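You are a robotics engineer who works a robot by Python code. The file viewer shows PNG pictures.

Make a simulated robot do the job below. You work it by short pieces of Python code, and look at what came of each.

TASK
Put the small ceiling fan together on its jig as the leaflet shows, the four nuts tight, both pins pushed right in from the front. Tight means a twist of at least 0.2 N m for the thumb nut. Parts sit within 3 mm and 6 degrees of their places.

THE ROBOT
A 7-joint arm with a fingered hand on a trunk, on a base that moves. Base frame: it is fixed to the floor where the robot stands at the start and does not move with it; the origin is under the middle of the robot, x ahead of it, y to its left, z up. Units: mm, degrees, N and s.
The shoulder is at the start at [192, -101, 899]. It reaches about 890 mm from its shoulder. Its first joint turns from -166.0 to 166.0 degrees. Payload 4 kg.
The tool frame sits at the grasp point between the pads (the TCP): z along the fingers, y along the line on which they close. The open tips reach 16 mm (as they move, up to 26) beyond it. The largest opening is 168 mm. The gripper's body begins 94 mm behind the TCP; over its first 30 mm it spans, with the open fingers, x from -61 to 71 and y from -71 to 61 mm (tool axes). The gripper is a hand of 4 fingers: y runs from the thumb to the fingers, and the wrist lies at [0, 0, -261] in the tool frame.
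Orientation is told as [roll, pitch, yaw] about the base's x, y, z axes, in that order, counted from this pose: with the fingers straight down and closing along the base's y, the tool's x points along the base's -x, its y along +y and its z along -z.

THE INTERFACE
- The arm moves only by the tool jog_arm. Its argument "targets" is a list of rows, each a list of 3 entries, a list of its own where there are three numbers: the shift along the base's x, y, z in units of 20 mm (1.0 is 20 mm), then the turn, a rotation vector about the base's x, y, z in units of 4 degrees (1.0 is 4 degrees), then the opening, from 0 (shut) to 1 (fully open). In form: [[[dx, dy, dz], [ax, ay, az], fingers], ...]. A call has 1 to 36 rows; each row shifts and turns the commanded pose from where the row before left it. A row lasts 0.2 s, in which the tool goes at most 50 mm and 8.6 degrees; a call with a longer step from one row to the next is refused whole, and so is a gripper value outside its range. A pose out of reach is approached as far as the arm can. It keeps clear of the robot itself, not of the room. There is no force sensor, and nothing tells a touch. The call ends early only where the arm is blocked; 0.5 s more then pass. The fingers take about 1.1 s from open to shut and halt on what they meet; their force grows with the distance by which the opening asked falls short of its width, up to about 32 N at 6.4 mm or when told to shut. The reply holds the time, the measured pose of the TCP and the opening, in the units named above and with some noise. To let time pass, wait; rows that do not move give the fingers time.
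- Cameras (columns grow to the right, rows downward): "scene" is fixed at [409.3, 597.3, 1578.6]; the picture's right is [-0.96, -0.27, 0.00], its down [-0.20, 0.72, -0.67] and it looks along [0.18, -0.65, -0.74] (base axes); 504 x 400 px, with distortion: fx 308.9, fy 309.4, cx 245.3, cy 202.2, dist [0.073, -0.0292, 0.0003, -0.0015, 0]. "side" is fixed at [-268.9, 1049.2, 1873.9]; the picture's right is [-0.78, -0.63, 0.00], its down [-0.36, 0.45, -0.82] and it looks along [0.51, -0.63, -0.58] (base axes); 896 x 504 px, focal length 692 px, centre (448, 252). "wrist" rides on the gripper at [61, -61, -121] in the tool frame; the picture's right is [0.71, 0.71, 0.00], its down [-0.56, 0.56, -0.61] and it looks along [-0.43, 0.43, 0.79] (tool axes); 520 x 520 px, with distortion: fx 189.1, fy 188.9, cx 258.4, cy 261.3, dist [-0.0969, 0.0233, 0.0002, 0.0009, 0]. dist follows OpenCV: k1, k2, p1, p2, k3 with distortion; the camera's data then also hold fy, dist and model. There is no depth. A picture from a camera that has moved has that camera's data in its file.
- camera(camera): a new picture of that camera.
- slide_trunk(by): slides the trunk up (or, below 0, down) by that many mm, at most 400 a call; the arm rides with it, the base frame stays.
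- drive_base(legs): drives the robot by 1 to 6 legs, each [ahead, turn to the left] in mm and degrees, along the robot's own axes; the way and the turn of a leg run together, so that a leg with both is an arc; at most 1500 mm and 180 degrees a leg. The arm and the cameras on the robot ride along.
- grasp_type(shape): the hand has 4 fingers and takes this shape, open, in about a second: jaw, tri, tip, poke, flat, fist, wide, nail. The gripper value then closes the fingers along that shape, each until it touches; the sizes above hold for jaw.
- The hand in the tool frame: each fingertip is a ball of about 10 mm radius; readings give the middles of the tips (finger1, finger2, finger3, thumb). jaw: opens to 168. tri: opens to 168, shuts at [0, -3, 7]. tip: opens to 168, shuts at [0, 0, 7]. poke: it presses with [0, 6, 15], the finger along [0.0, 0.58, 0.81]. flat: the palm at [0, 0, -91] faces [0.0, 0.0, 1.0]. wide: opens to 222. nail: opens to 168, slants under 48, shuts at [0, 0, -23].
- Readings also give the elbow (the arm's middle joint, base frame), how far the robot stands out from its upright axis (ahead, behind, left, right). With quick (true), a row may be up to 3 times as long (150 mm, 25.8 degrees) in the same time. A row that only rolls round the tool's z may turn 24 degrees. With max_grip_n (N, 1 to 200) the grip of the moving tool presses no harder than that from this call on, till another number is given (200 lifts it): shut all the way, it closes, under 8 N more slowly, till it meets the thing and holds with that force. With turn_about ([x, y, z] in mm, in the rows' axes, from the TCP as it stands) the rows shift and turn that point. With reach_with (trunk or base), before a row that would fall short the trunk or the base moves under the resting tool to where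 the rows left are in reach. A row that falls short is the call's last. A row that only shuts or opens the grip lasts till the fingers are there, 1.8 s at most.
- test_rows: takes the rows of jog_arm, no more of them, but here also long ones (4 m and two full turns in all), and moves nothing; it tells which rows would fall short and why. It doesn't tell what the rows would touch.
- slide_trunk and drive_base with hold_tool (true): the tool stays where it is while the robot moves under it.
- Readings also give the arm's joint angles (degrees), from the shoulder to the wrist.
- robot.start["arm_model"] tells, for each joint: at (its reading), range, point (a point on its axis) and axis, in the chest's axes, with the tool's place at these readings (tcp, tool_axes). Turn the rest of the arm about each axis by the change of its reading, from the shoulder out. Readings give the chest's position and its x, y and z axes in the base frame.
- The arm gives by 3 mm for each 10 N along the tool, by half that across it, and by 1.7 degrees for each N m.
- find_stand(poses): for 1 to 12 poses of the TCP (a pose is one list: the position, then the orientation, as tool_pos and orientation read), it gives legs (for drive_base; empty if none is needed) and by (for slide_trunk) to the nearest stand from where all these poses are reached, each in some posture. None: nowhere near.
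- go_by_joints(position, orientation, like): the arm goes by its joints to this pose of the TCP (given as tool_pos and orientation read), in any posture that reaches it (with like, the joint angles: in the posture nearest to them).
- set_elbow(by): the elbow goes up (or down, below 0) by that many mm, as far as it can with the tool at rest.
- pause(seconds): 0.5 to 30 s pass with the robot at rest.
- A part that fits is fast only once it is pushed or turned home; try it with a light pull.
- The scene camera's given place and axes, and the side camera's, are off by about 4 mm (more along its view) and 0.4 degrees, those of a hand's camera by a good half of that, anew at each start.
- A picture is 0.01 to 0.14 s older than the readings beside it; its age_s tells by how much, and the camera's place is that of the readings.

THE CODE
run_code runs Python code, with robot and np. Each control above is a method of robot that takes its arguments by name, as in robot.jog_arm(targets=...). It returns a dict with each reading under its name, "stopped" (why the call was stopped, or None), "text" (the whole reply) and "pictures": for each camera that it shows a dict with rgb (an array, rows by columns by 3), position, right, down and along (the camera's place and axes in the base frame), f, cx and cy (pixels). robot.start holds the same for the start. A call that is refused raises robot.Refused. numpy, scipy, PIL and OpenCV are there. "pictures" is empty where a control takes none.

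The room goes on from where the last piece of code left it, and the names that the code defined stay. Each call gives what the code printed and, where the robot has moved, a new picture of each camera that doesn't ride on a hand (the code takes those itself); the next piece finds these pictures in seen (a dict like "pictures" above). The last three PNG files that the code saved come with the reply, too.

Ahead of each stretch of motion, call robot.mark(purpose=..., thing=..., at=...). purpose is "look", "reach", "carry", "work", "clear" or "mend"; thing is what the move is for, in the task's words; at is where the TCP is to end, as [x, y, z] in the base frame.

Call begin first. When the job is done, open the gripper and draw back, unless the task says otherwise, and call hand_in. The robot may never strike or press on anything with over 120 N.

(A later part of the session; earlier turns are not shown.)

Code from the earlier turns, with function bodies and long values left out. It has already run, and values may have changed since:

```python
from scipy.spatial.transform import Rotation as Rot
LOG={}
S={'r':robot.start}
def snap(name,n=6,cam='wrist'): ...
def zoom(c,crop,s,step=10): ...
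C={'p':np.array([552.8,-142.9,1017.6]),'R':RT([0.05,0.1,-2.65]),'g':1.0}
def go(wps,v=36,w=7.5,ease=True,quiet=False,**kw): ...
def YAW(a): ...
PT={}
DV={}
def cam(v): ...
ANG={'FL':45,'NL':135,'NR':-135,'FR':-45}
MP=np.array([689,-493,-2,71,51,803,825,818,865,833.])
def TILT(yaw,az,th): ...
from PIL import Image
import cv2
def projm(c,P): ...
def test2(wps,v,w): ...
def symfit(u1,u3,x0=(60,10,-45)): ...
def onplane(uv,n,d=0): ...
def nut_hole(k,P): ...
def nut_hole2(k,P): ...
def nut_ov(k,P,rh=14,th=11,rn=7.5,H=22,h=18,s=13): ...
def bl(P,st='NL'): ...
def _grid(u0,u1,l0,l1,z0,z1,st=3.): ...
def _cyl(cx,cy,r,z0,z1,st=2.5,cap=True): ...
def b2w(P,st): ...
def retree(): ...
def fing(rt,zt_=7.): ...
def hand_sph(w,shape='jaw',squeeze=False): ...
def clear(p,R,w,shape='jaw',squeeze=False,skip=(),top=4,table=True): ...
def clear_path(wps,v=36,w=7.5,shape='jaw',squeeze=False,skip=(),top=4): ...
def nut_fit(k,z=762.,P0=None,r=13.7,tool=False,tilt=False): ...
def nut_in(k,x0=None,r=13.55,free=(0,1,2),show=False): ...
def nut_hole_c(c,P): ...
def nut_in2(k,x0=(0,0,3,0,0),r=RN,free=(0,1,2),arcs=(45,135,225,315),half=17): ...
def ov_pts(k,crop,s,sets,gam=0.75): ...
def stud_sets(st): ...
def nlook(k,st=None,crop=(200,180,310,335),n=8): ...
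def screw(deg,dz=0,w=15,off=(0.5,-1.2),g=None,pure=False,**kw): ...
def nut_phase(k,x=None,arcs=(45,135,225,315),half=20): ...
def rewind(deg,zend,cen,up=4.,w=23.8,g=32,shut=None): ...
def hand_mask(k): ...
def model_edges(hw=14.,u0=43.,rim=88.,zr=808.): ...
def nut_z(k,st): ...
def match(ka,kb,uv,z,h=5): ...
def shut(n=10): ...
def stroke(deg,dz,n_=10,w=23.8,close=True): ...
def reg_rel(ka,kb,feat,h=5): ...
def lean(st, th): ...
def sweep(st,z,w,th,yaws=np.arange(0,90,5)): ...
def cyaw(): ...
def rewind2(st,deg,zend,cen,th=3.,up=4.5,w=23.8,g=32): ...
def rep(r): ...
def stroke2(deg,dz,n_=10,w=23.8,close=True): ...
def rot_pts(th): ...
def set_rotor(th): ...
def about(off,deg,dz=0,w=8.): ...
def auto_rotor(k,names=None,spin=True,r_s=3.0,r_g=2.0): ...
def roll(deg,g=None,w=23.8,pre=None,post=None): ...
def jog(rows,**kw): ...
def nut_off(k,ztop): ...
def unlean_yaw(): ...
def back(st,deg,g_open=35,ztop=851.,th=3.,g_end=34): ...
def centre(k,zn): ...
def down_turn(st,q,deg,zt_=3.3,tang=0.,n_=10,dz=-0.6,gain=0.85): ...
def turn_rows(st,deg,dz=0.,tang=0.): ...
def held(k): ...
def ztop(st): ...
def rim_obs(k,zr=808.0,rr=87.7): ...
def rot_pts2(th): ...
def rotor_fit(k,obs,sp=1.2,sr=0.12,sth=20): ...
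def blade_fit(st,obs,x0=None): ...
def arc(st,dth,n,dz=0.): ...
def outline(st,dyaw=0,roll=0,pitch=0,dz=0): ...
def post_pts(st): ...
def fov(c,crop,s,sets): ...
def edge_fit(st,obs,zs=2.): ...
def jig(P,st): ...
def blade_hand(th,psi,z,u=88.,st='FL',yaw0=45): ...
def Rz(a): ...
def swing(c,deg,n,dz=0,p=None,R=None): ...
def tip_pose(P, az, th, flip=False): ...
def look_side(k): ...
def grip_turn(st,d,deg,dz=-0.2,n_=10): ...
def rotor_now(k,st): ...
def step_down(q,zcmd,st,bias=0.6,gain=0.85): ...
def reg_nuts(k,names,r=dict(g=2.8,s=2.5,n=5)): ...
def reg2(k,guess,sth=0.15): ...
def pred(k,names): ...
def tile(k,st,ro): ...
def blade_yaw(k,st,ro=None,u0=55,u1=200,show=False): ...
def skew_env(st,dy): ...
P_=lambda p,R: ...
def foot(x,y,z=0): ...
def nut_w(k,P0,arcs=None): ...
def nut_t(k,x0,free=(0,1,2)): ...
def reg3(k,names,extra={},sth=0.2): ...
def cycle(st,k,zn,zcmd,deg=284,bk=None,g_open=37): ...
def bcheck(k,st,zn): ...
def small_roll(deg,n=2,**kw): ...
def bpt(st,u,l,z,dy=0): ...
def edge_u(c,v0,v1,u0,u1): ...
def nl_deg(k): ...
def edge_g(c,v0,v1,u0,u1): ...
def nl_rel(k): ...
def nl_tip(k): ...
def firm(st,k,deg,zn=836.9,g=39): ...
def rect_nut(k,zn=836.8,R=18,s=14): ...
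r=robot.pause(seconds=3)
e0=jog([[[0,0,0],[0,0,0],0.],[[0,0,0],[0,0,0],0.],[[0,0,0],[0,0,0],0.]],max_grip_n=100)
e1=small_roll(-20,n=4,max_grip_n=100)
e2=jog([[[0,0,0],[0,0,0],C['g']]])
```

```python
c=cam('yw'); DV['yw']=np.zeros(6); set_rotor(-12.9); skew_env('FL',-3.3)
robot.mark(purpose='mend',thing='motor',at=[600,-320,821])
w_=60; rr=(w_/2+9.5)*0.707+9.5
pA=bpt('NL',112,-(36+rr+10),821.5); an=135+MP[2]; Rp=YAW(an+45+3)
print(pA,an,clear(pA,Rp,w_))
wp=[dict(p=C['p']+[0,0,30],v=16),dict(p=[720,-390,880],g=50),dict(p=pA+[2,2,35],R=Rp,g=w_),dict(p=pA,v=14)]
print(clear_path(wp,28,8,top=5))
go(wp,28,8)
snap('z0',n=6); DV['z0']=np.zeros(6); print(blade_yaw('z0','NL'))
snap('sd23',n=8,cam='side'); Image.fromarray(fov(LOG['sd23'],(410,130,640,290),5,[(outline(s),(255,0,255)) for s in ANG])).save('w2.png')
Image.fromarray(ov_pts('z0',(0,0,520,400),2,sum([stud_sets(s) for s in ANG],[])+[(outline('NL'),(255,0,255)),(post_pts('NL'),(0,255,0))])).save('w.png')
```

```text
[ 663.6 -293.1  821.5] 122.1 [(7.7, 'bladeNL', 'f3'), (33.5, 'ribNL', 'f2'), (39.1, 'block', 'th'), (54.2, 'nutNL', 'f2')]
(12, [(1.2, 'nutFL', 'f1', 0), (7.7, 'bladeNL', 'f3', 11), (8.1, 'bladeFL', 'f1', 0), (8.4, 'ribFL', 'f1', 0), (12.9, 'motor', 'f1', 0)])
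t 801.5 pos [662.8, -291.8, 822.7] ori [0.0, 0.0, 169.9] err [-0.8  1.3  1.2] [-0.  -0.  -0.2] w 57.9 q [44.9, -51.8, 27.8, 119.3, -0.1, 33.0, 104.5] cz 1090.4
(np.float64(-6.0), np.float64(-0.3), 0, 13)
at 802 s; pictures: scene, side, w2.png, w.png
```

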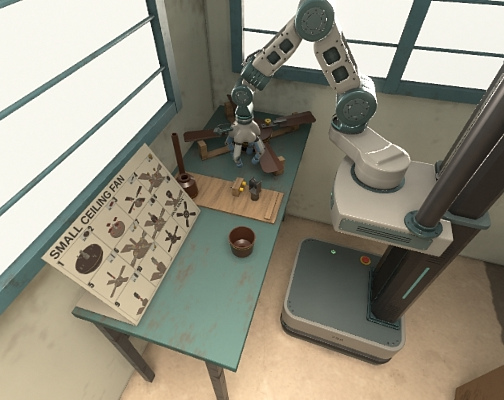

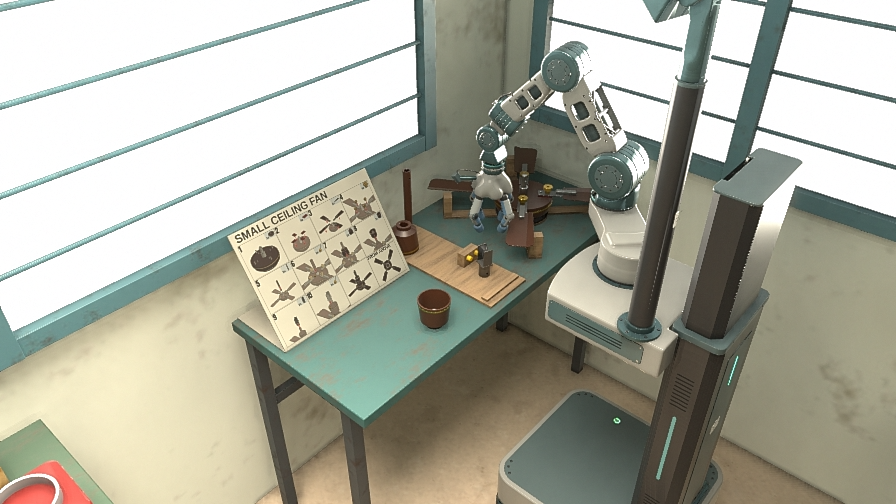

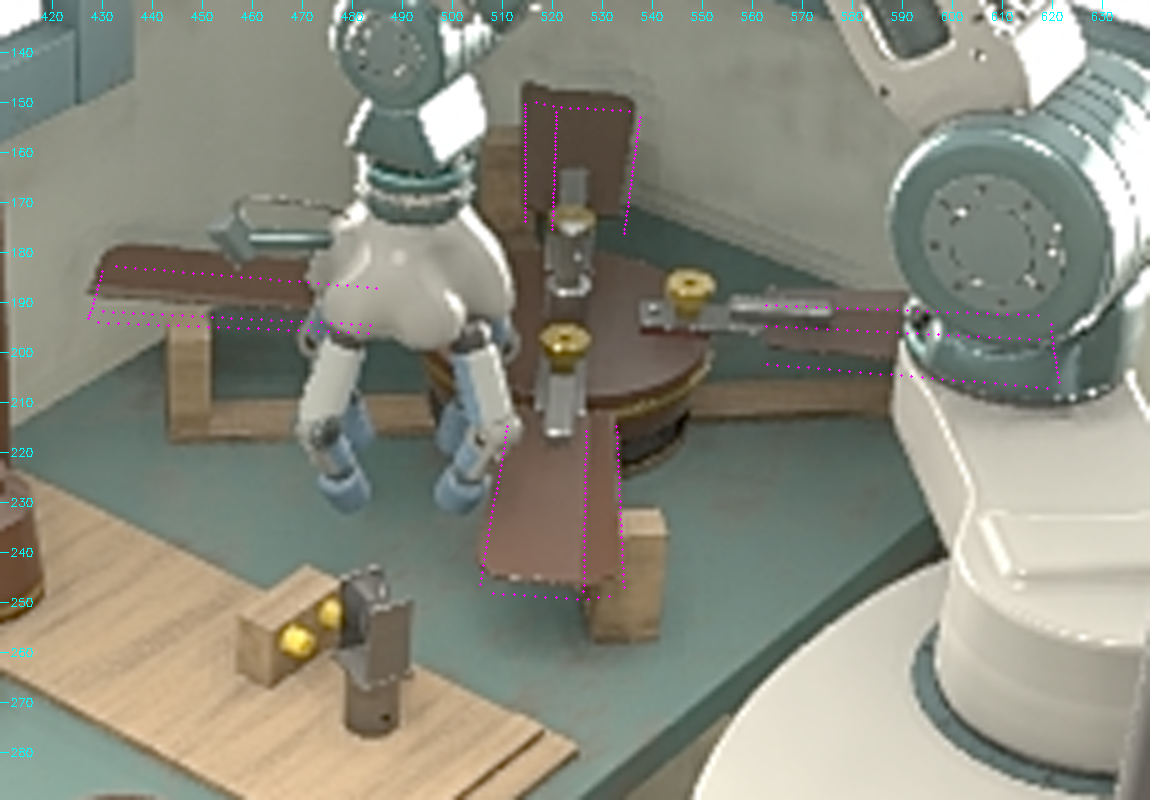

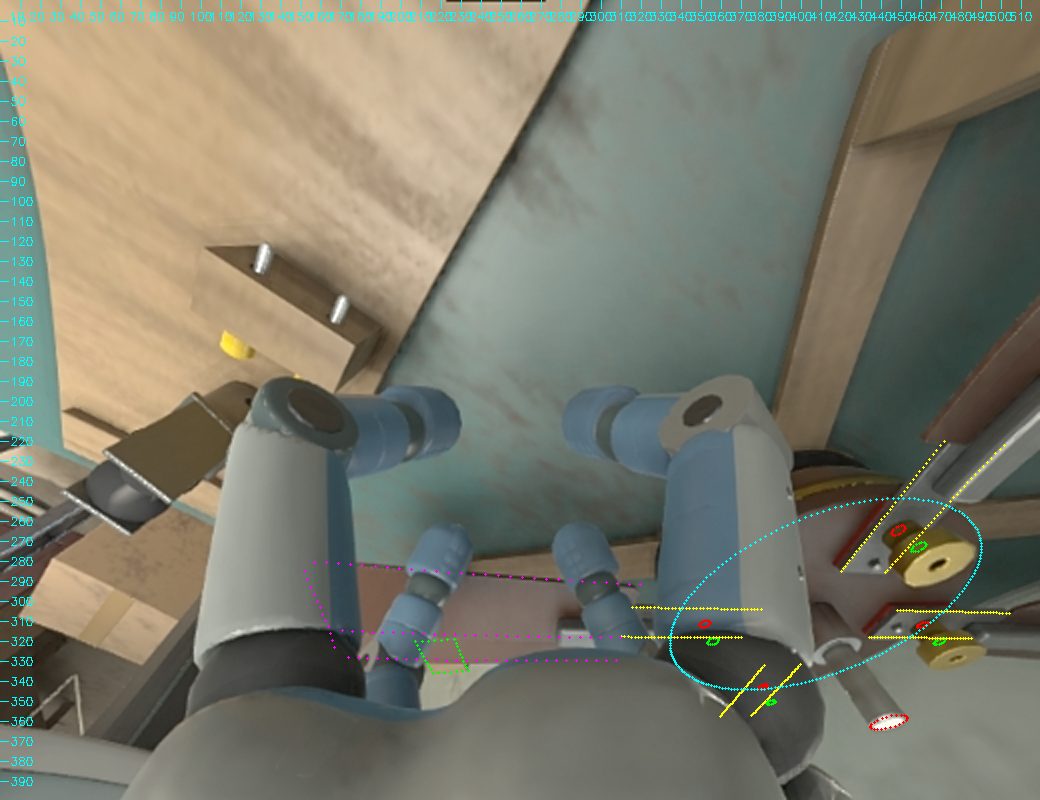

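```python
def rotor_side(k):
    snap(k,n=8,cam='side'); c=LOG[k]; g=c['rgb'].astype(float).sum(2)[152:157].mean(0); d=np.diff(g)[515:545]; i=d.argmax(); w=d[i-2:i+3].clip(0); u=515.5+(np.arange(i-2,i+3)*w).sum()/w.sum()
    return round(-6.35-(u-528.75)/1.4,2)
print(rotor_side('sd24'))
go(swing(MP[:2],11.5,8),ease=False); print(rotor_side('sd25'),S['r']['fingertips'])
```

```text
-11.81
t 803.6 pos [635.2, -294.1, 823.4] ori [-0.7, 1.4, -179.1] err [11.   8.4  1.9] [ 0.7 -1.4 -0.7] w 56.2 q [48.6, -55.7, 23.7, 126.8, -0.8, 28.0, 94.1] cz 1089.4
-10.65 [[38.7, -0.2, 6.7], [-1.1, 39.1, 7.5], [-27.6, 0.6, 4.5], [-0.4, -39.8, 6.1]]
at 804 s; pictures: scene, side
```

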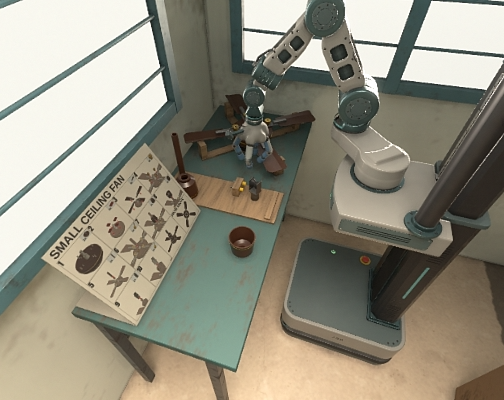

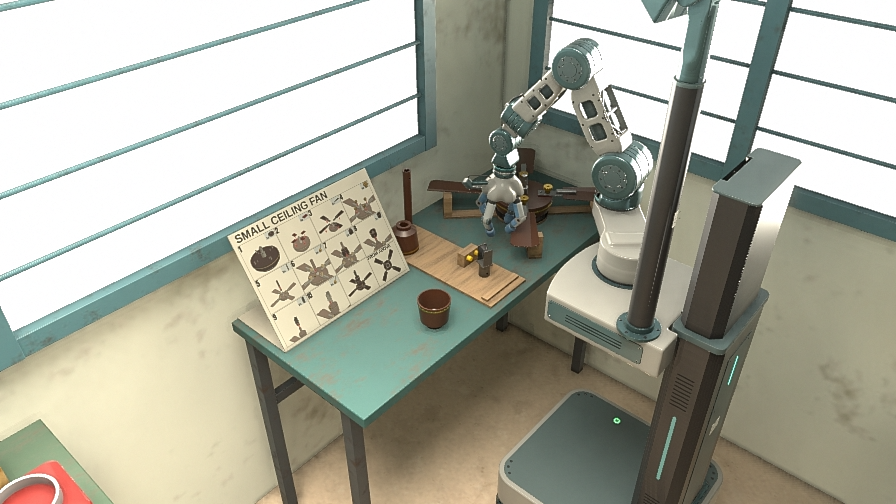

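```python
snap('z1',n=6); DV['z1']=np.zeros(6); snap('sc25',n=8,cam='scene')
go(swing(MP[:2],-6.0,3),ease=False); print(rotor_side('sd26'),S['r']['fingertips'])
snap('z2',n=6); DV['z2']=np.zeros(6); snap('sc26',n=8,cam='scene')
Image.fromarray(np.vstack([zoom(LOG[k],(420,135,600,265),7) for k in ('sd25','sd26')])).save('w.png')
Image.fromarray(np.vstack([zoom(LOG[k],(175,85,325,185),8) for k in ('sc25','sc26')])).save('w2.png')
```

```text
t 804.8 pos [650.3, -295.7, 822.8] ori [-0.2, 0.3, 174.9] err [5.8 0.9 1.3] [ 0.2 -0.3 -0.7] w 64.8 q [46.2, -52.9, 25.8, 123.0, -0.2, 30.9, 99.2] cz 1089.5
-7.4 [[38.7, -0.2, 6.7], [-1.1, 39.1, 7.5], [-58.1, 0.2, 8.0], [-0.4, -39.8, 6.1]]
at 805 s; pictures: scene, side, w.png, w2.png
```

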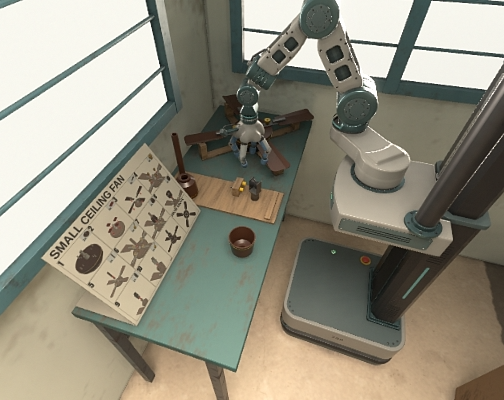

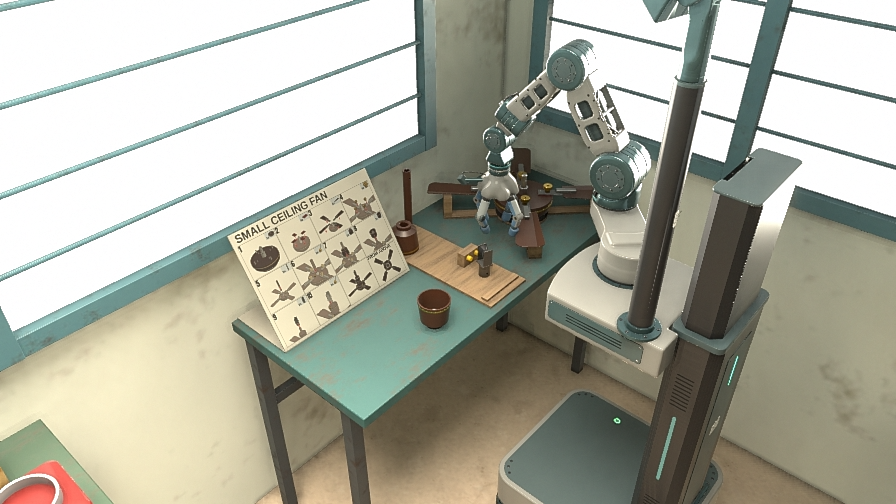

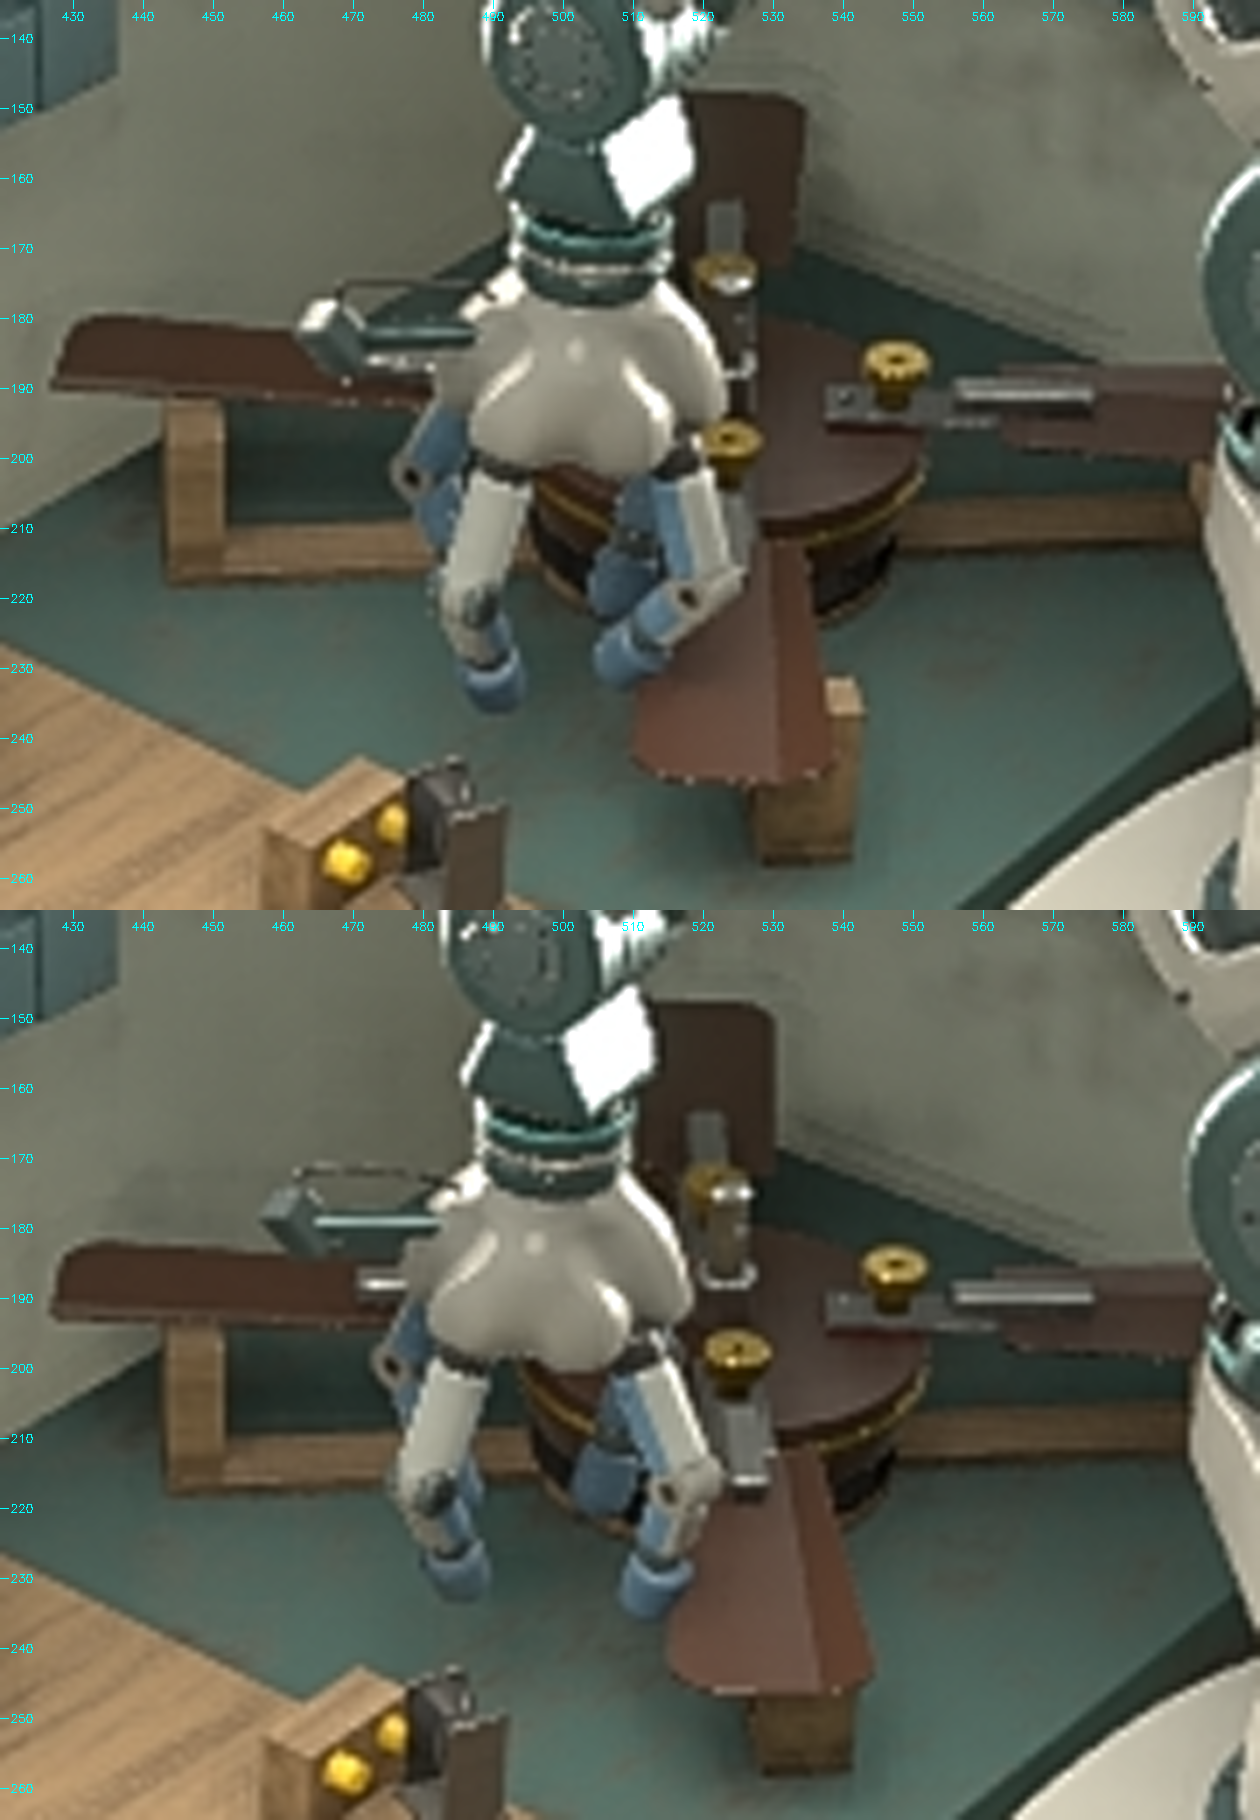

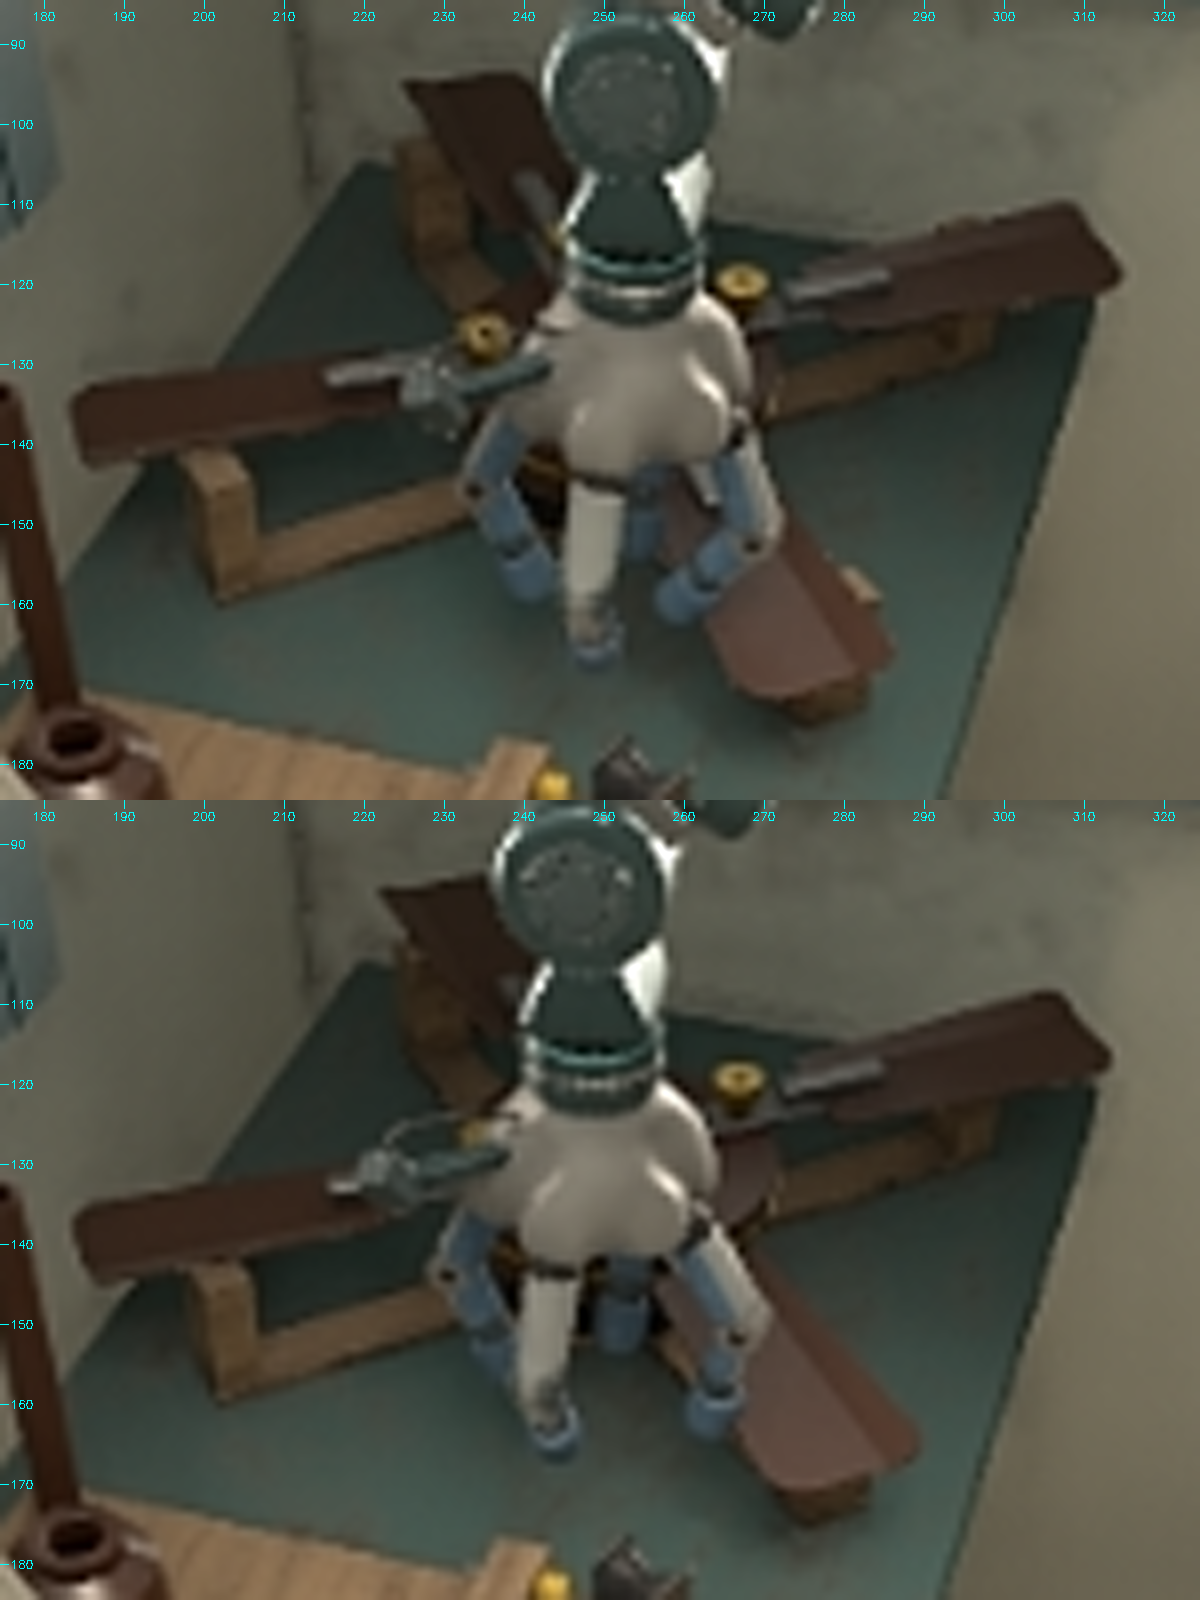

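```python
set_rotor(-7.4); skew_env('FL',-3.3)
an=135+MP[2]; ea=np.array([np.cos(np.radians(an-90)),np.sin(np.radians(an-90)),0])   # away from the blade's clockwise edge
Rt=Rot.from_rotvec(np.radians(28)*np.array([-ea[1],ea[0],0])).as_matrix()@YAW(an+45+2)
ball=bpt('NL',140,-(35.3+9.5+6),813.5); t=ball-Rt@[-39.5,0,7]
print(t,C['p'],clear(t,Rt,60))
wp=[dict(d=22*ea+[0,0,2],v=12),dict(p=t+8*ea,R=Rt),dict(p=t,v=6)]
print(clear_path(wp,16,7,top=5)); test2(wp,16,7)
```

```text
[ 640.8 -298.1  806.1] [ 644.5 -296.6  821.5] [(5.9, 'bladeNL', 'f3'), (21.9, 'block', 'th'), (33.9, 'table', 'f1'), (34.9, 'ribNL', 'f2')]
(9, [(5.9, 'bladeNL', 'f3', 8), (18.8, 'block', 'th', 6), (33.9, 'table', 'f1', 7), (34.9, 'ribNL', 'f2', 8), (44.3, 'postNL', 'f3', 8)])
9 rows
every row is in reach
fingertips at the last pose, as now bent (base frame): [[675.0, -306.0, 788.0], [638.0, -337.0, 813.0], [585.0, -292.0, 820.0], [641.0, -263.0, 788.0]]
at 805 s; pictures: scene, side
```

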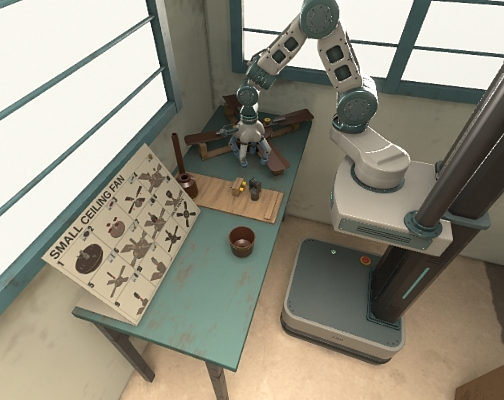

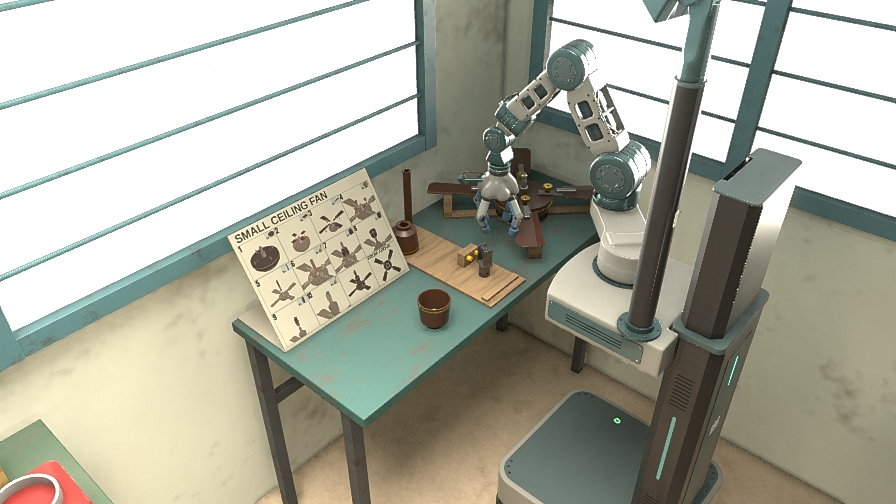

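```python
go([dict(d=20*ea+[0,0,2],v=12),dict(p=t+14*ea+[0,0,2],R=Rt)],16,7); print(rotor_side('sd27'),S['r']['fingertips'])
snap('z3',n=6); DV['z3']=np.zeros(6)
Image.fromarray(ov_pts('z3',(100,100,520,400),3,sum([stud_sets(s) for s in ANG],[])+[(outline('NL'),(255,0,255))])).save('w.png')
```

```text
t 806.7 pos [652.8, -290.1, 808.9] ori [20.0, -20.1, 170.8] err [ 0.9 -0.5  0.8] [-0.1  0.  -0.2] w 58.1 q [28.7, -44.6, 45.0, 100.4, 21.5, 58.8, 92.8] cz 1089.5
-7.39 [[38.7, -0.2, 6.7], [-1.1, 39.1, 7.5], [-40.0, -0.6, 6.6], [-0.4, -39.8, 6.1]]
at 807 s; pictures: scene, side, w.png
```

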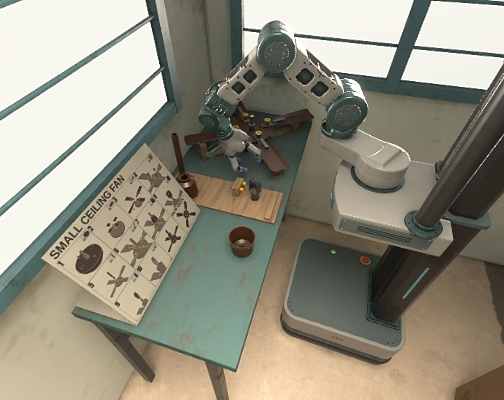

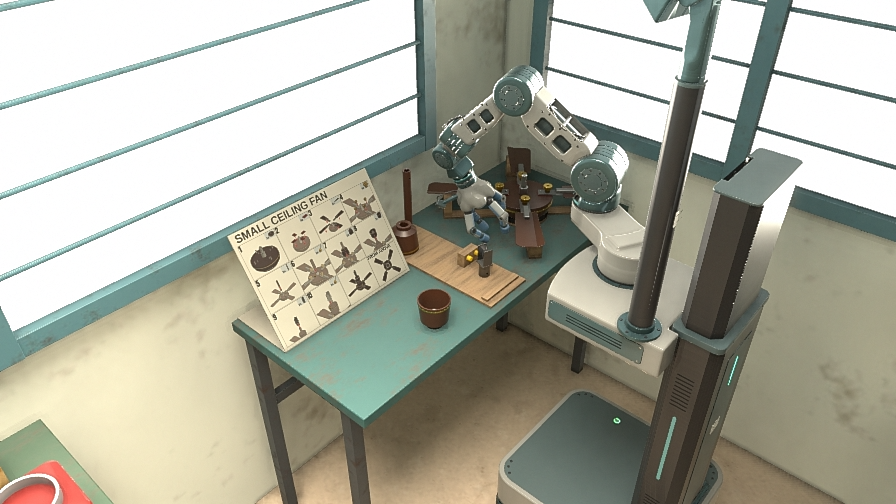

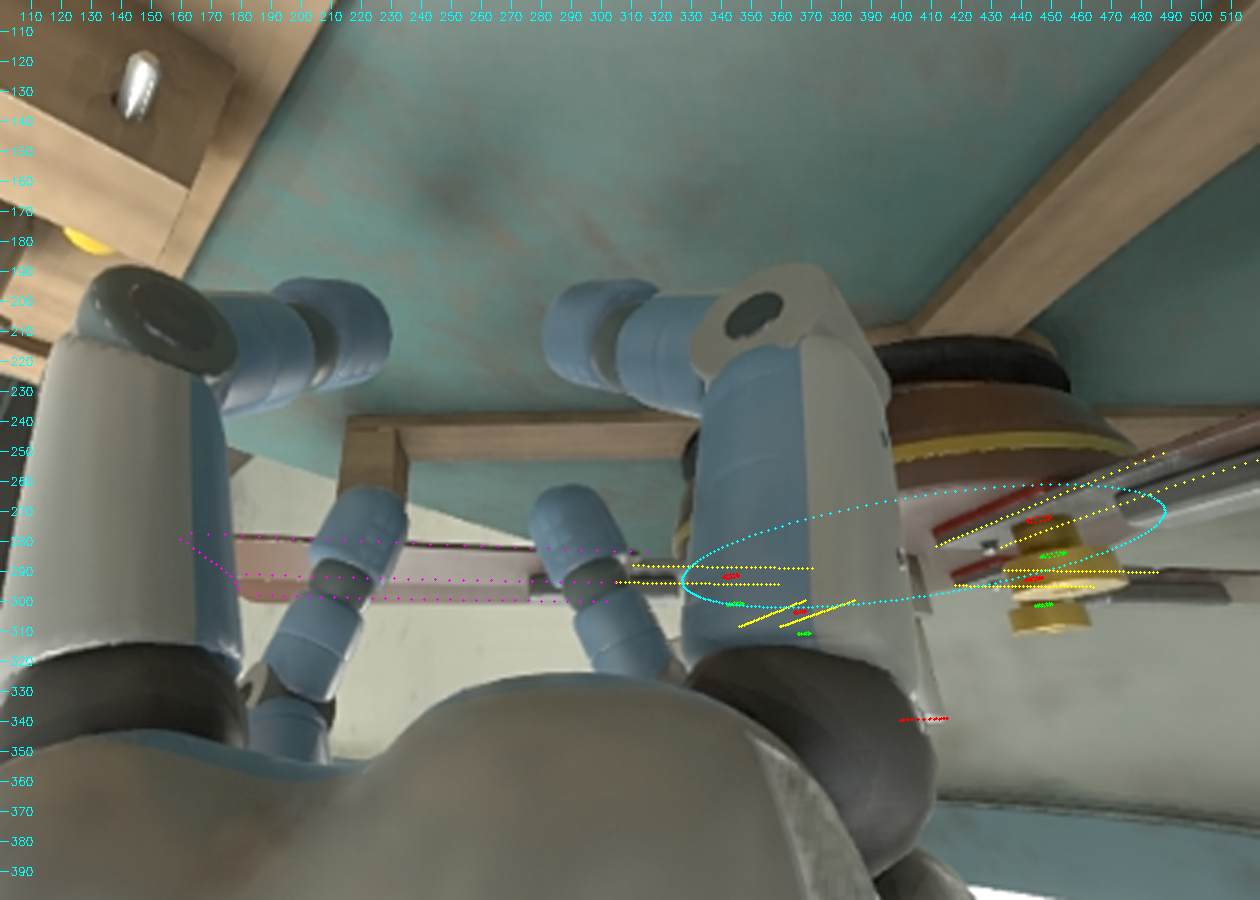

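```python
go(swing(MP[:2],9.0,7,dz=-3.5),ease=False); ro=rotor_side('sd28'); print(ro,S['r']['fingertips'])
```

```text
t 808.6 pos [623.5, -294.8, 807.3] ori [19.8, -19.9, 179.4] err [3.  3.3 2.7] [ 0.1 -0.2 -0.7] w 57.1 q [31.0, -50.4, 40.3, 110.9, 21.4, 51.3, 89.8] cz 1089.5
-7.41 [[38.7, -0.2, 6.7], [-1.1, 39.1, 7.5], [-31.6, -0.5, 5.5], [-0.4, -39.8, 6.1]]
at 809 s; pictures: scene, side
```

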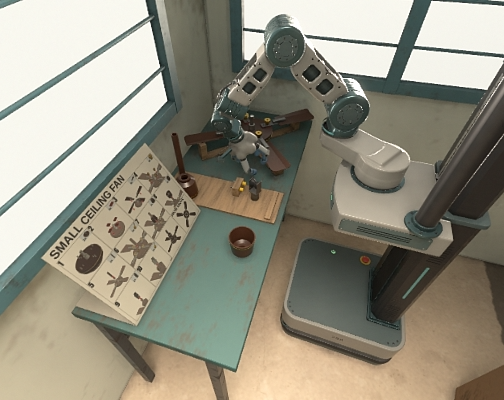

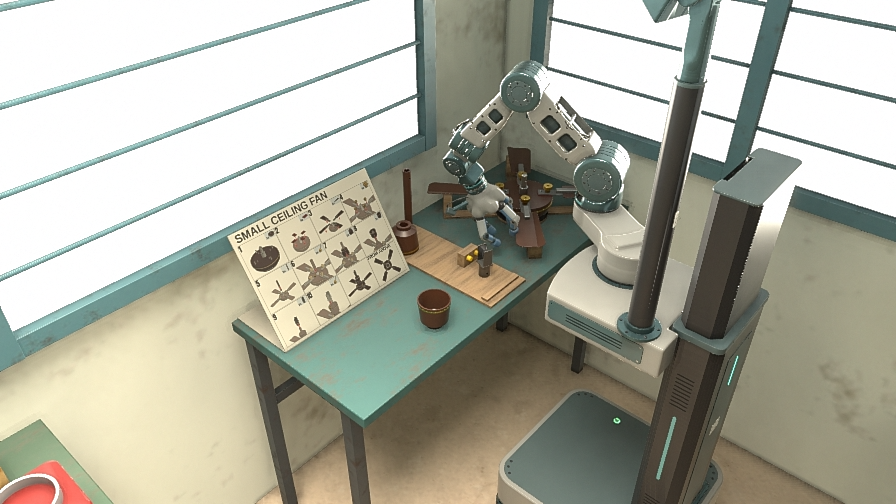

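```python
def unroll(k,ctr=None,r=8.,z0=828,z1=876,s=8):
    c=cam(k); ctr=MP[:2] if ctr is None else ctr; a0=np.degrees(np.arctan2(c['position'][1]-ctr[1],c['position'][0]-ctr[0]))
    A,Z=np.meshgrid(np.arange(0,360,0.75),np.arange(z1,z0,-1/s)); W=np.c_[ctr[0]+r*np.cos(np.radians(A.ravel())),ctr[1]+r*np.sin(np.radians(A.ravel())),Z.ravel()]
    uv=projm(c,W).astype('float32'); im=cv2.remap(c['rgb'],uv[:,0].reshape(A.shape),uv[:,1].reshape(A.shape),cv2.INTER_CUBIC)
    im=(255*np.clip(im/200.,0,1)**0.7).astype('uint8'); im[np.abs((A-a0+180)%360-180)>84]//=4
    for a in range(0,360,30): cv2.line(im,(int(a/0.75),0),(int(a/0.75),8),(0,255,255),1); cv2.putText(im,str(a),(int(a/0.75)-8,20),0,.35,(0,255,255),1)
    for z in range(int(z0/5)*5+5,int(z1),5): cv2.putText(im,str(z),(2,int((z1-z)*s)+4),0,.35,(0,255,255),1)
    cv2.putText(im,k,(200,im.shape[0]-8),0,.6,(255,255,0),2); return im
ks=['j6','t4','t5','t7','x3','x4','x5','w0','w2']
print([(k,np.round(cam(k)['position']).tolist(),np.round(DV.get(k,np.zeros(6))[:3],1).tolist()) for k in ks])
ims=[unroll(k) for k in ks]
Image.fromarray(np.vstack([np.hstack(ims[i:i+3]) for i in (0,3,6)])).save('w.png')
```

```text
[('j6', [780.0, -498.0, 974.0], [0.0, 0.0, 0.0]), ('t4', [866.0, -487.0, 970.0], [0.0, 0.0, 0.0]), ('t5', [866.0, -485.0, 950.0], [0.0, 0.0, 0.0]), ('t7', [865.0, -493.0, 939.0], [0.0, 0.0, 0.0]), ('x3', [603.0, -370.0, 993.0], [0.7, 1.0, 0.3]), ('x4', [603.0, -375.0, 975.0], [2.3, 0.6, -0.7]), ('x5', [603.0, -373.0, 966.0], [1.8, 1.5, 0.4]), ('w0', [786.0, -626.0, 968.0], [1.2, -0.3, 0.0]), ('w2', [804.0, -606.0, 955.0], [0.0, 0.0, 0.0])]
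at 809 s; pictures: w.png
```

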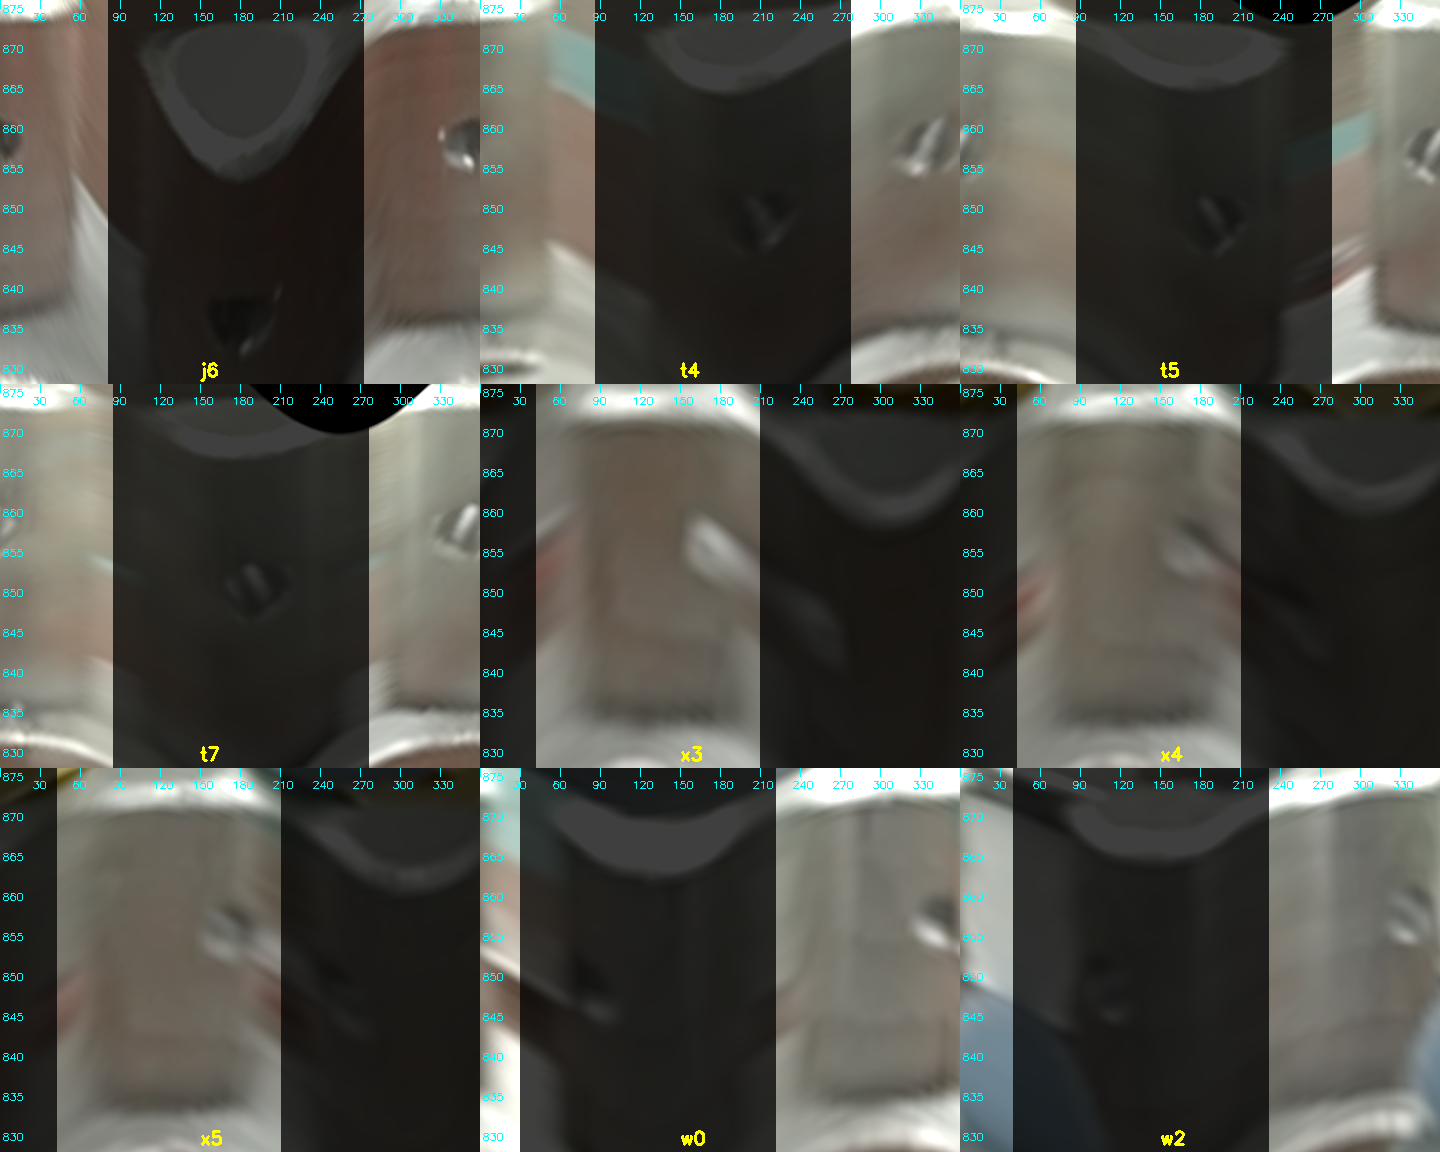

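```python
def face(k,ctr=None,z0=832,z1=882,hw=14,s=14,fwd=0.):
    c=cam(k); ctr=MP[:2] if ctr is None else np.array(ctr[:2]); d=c['position'][:2]-ctr; a0=np.arctan2(d[1],d[0]); e=np.array([-np.sin(a0),np.cos(a0)]); f_=d/np.linalg.norm(d)
    L,Z=np.meshgrid(np.arange(-hw,hw,1/s),np.arange(z1,z0,-1/s)); W=np.c_[ctr+fwd*f_+L.ravel()[:,None]*e,Z.ravel()]
    uv=projm(c,W).astype('float32'); im=cv2.remap(c['rgb'],uv[:,0].reshape(L.shape),uv[:,1].reshape(L.shape),cv2.INTER_CUBIC)
    im=(255*np.clip(im/210.,0,1)**0.75).astype('uint8')
    for l in range(-int(hw)+2,int(hw),2): cv2.line(im,(int((l+hw)*s),0),(int((l+hw)*s),10 if l%4 else 16),(0,255,255),1); (l%4==0) and cv2.putText(im,str(l),(int((l+hw)*s)-8,28),0,.4,(0,255,255),1)
    for z in range(int(z0/5)*5+5,int(z1),5): cv2.putText(im,str(z),(2,int((z1-z)*s)+4),0,.4,(0,255,255),1)
    cv2.putText(im,'%s az %.1f D %.0f'%(k,np.degrees(a0),np.linalg.norm(d)),(50,im.shape[0]-8),0,.6,(255,255,0),2); return im
cand=[]
for k,c in LOG.items():
    if 'read' not in c or k.startswith(('sd','sc')) or c['rgb'].shape[0]!=520: continue
    c=cam(k); d=c['position']-np.r_[MP[:2],857]; az=np.degrees(np.arctan2(d[1],d[0])); el=np.degrees(np.arctan2(d[2],np.hypot(d[0],d[1]))); uv=projm(c,np.r_[MP[:2],857])[0]
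    if min(abs(az),180-abs(az))<28 and el<58 and 10<uv[0]<510 and 10<uv[1]<510 and np.linalg.norm(d)<300 and -d@c['along']>0 and not hand_mask(k)[int(uv[1]),int(uv[0])]: cand.append((k,round(az),round(el),round(np.linalg.norm(d)),LOG[k]['read']['time_s']))
print(cand)
Image.fromarray(np.hstack([face(k,fwd=0) for k in ('j6','t4','t5','t7')])).save('w.png')
```

```text
[('j6', -3, 53, 147, 182.2), ('t4', 2, 33, 209, 468.0), ('t5', 3, 28, 199, 469.5), ('t6', 3, 28, 200, 472.8), ('t7', 0, 25, 193, 478.6), ('yj', 26, 32, 193, 766.3), ('yk', 27, 31, 187, 768.0), ('yn', 27, 32, 187, 773.6), ('yp', 25, 32, 187, 782.0), ('yv', 27, 31, 187, 796.7), ('yw', 26, 32, 187, 798.7)]
at 809 s; pictures: w.png
```

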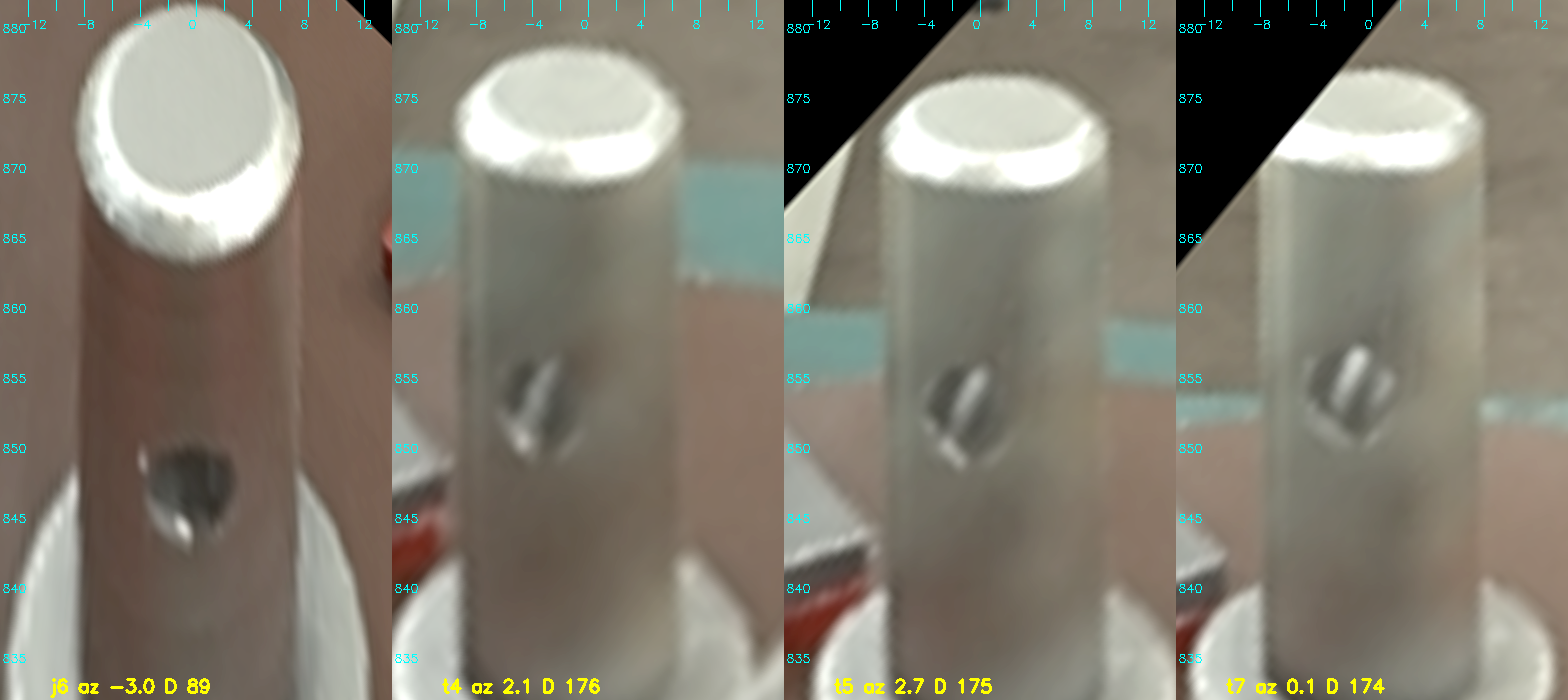

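```python
go(swing(MP[:2],2.8,3),ease=False); ro=rotor_side('sd29'); print(ro,S['r']['fingertips'])
```

```text
t 809.6 pos [616.2, -301.2, 804.5] ori [19.7, -19.4, -177.4] err [ 5.2  0.6 -0.1] [ 0.3 -0.7 -0.3] w 58.3 q [32.2, -52.4, 38.7, 114.6, 21.6, 48.2, 88.3] cz 1089.4
-2.78 [[38.7, -0.2, 6.7], [-1.1, 39.1, 7.5], [-40.3, 0.2, 7.3], [-0.4, -39.8, 6.1]]
at 810 s; pictures: scene, side
```

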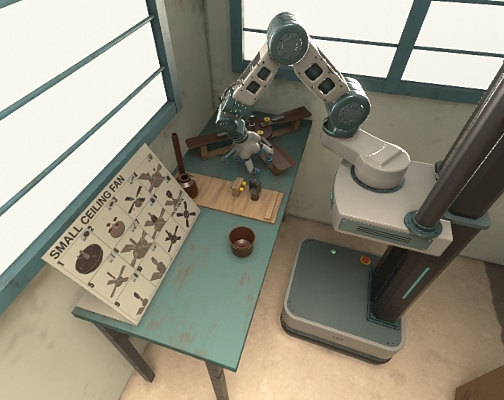

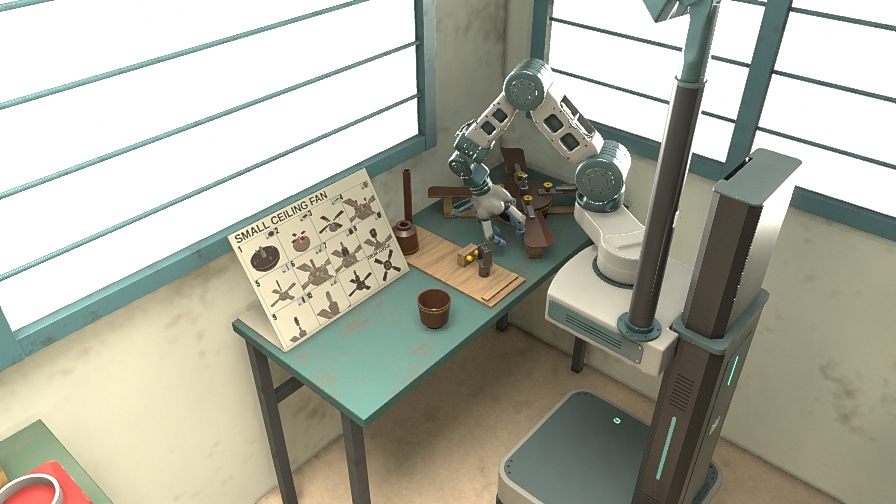

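```python
set_rotor(-2.8); skew_env('FL',-3.3)
robot.mark(purpose='reach',thing='thumb nut',at=[642.3,-440,839])
an=135+MP[2]; ea=np.array([np.cos(np.radians(an-90)),np.sin(np.radians(an-90)),0])
L=lean('NL',3); tg=np.r_[PT['sNL'][:2],836.8]-L@YAW(186)@[0,0,7]
wp=[dict(d=14*ea+[0,0,6],v=12),dict(p=[640,-330,868],R=TILT(184,42,14),g=48),dict(p=tg+[0,6,28],R=L@YAW(186),g=41),dict(p=tg+[0,0.5,-0.8],v=10)]
print(clear_path(wp,24,7,top=5))
go(wp,24,7)
q,ph=centre('z4',836.8); print(rect_nut('z4')[1:],bcheck('z4','NL',836.8),rotor_side('sd30'))
Image.fromarray(ov_pts('z4',(0,60,520,400),3,sum([stud_sets(s) for s in ANG],[])+[(outline('NL'),(255,0,255))])).save('w.png')
```

```text
(13, [(-4.7, 'bladeNL', 'f3', 0), (5.8, 'ribNL', 'th', 12), (6.2, 'nutNL', 'f2', 12), (15.1, 'motor', 'f3', 12), (16.4, 'postNL', 'f3', 0)])
t 812.7 pos [644.2, -437.0, 847.3] ori [2.0, 2.2, -174.0] err [2.1 2.2 4.3] [ 0.5 -0.4 -0. ] w 43.0 q [57.5, -45.3, 25.4, 116.5, 1.3, 35.4, 68.5] cz 1089.8
Traceback (most recent call last):
  File "code368", line 8, in <module>
    q,ph=centre('z4',836.8); print(rect_nut('z4')[1:],bcheck('z4','NL',836.8),rotor_side('sd30'))
         ~~~~~~^^^^^^^^^^^^
  File "code237", line 14, in centre
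    d1,q1=nut_off(k,zn); x,uh,res=nut_in2(k,(q1[0],q1[1],q1[2],0,0),half=35)
          ~~~~~~~^^^^^^
  File "code221", line 13, in nut_off
    c=cam(k); p_,R_=toolpose(k); T=tool_cam(k); g0=R_.T@(np.r_[p_[:2],ztop]-p_); uh=nut_hole_c(T,np.r_[0,0,g0[2]]); P=onz(c,uh,ztop); q=R_.T@(P-p_)
                                                                                    ~~~~~~~~~~^^^^^^^^^^^^^^^^^^^^
  File "code194", line 15, in nut_hole_c
    lab,n=ni.label(hole); i=1+np.argmax([(lab==j+1).sum() for j in range(n)]); hm=ni.binary_dilation(lab==i)
                              ~~~~~~~~~^^^^^^^^^^^^^^^^^^^^^^^^^^^^^^^^^^^^^^
ValueError: attempt to get argmax of an empty sequence
at 813 s; pictures: scene, side
```

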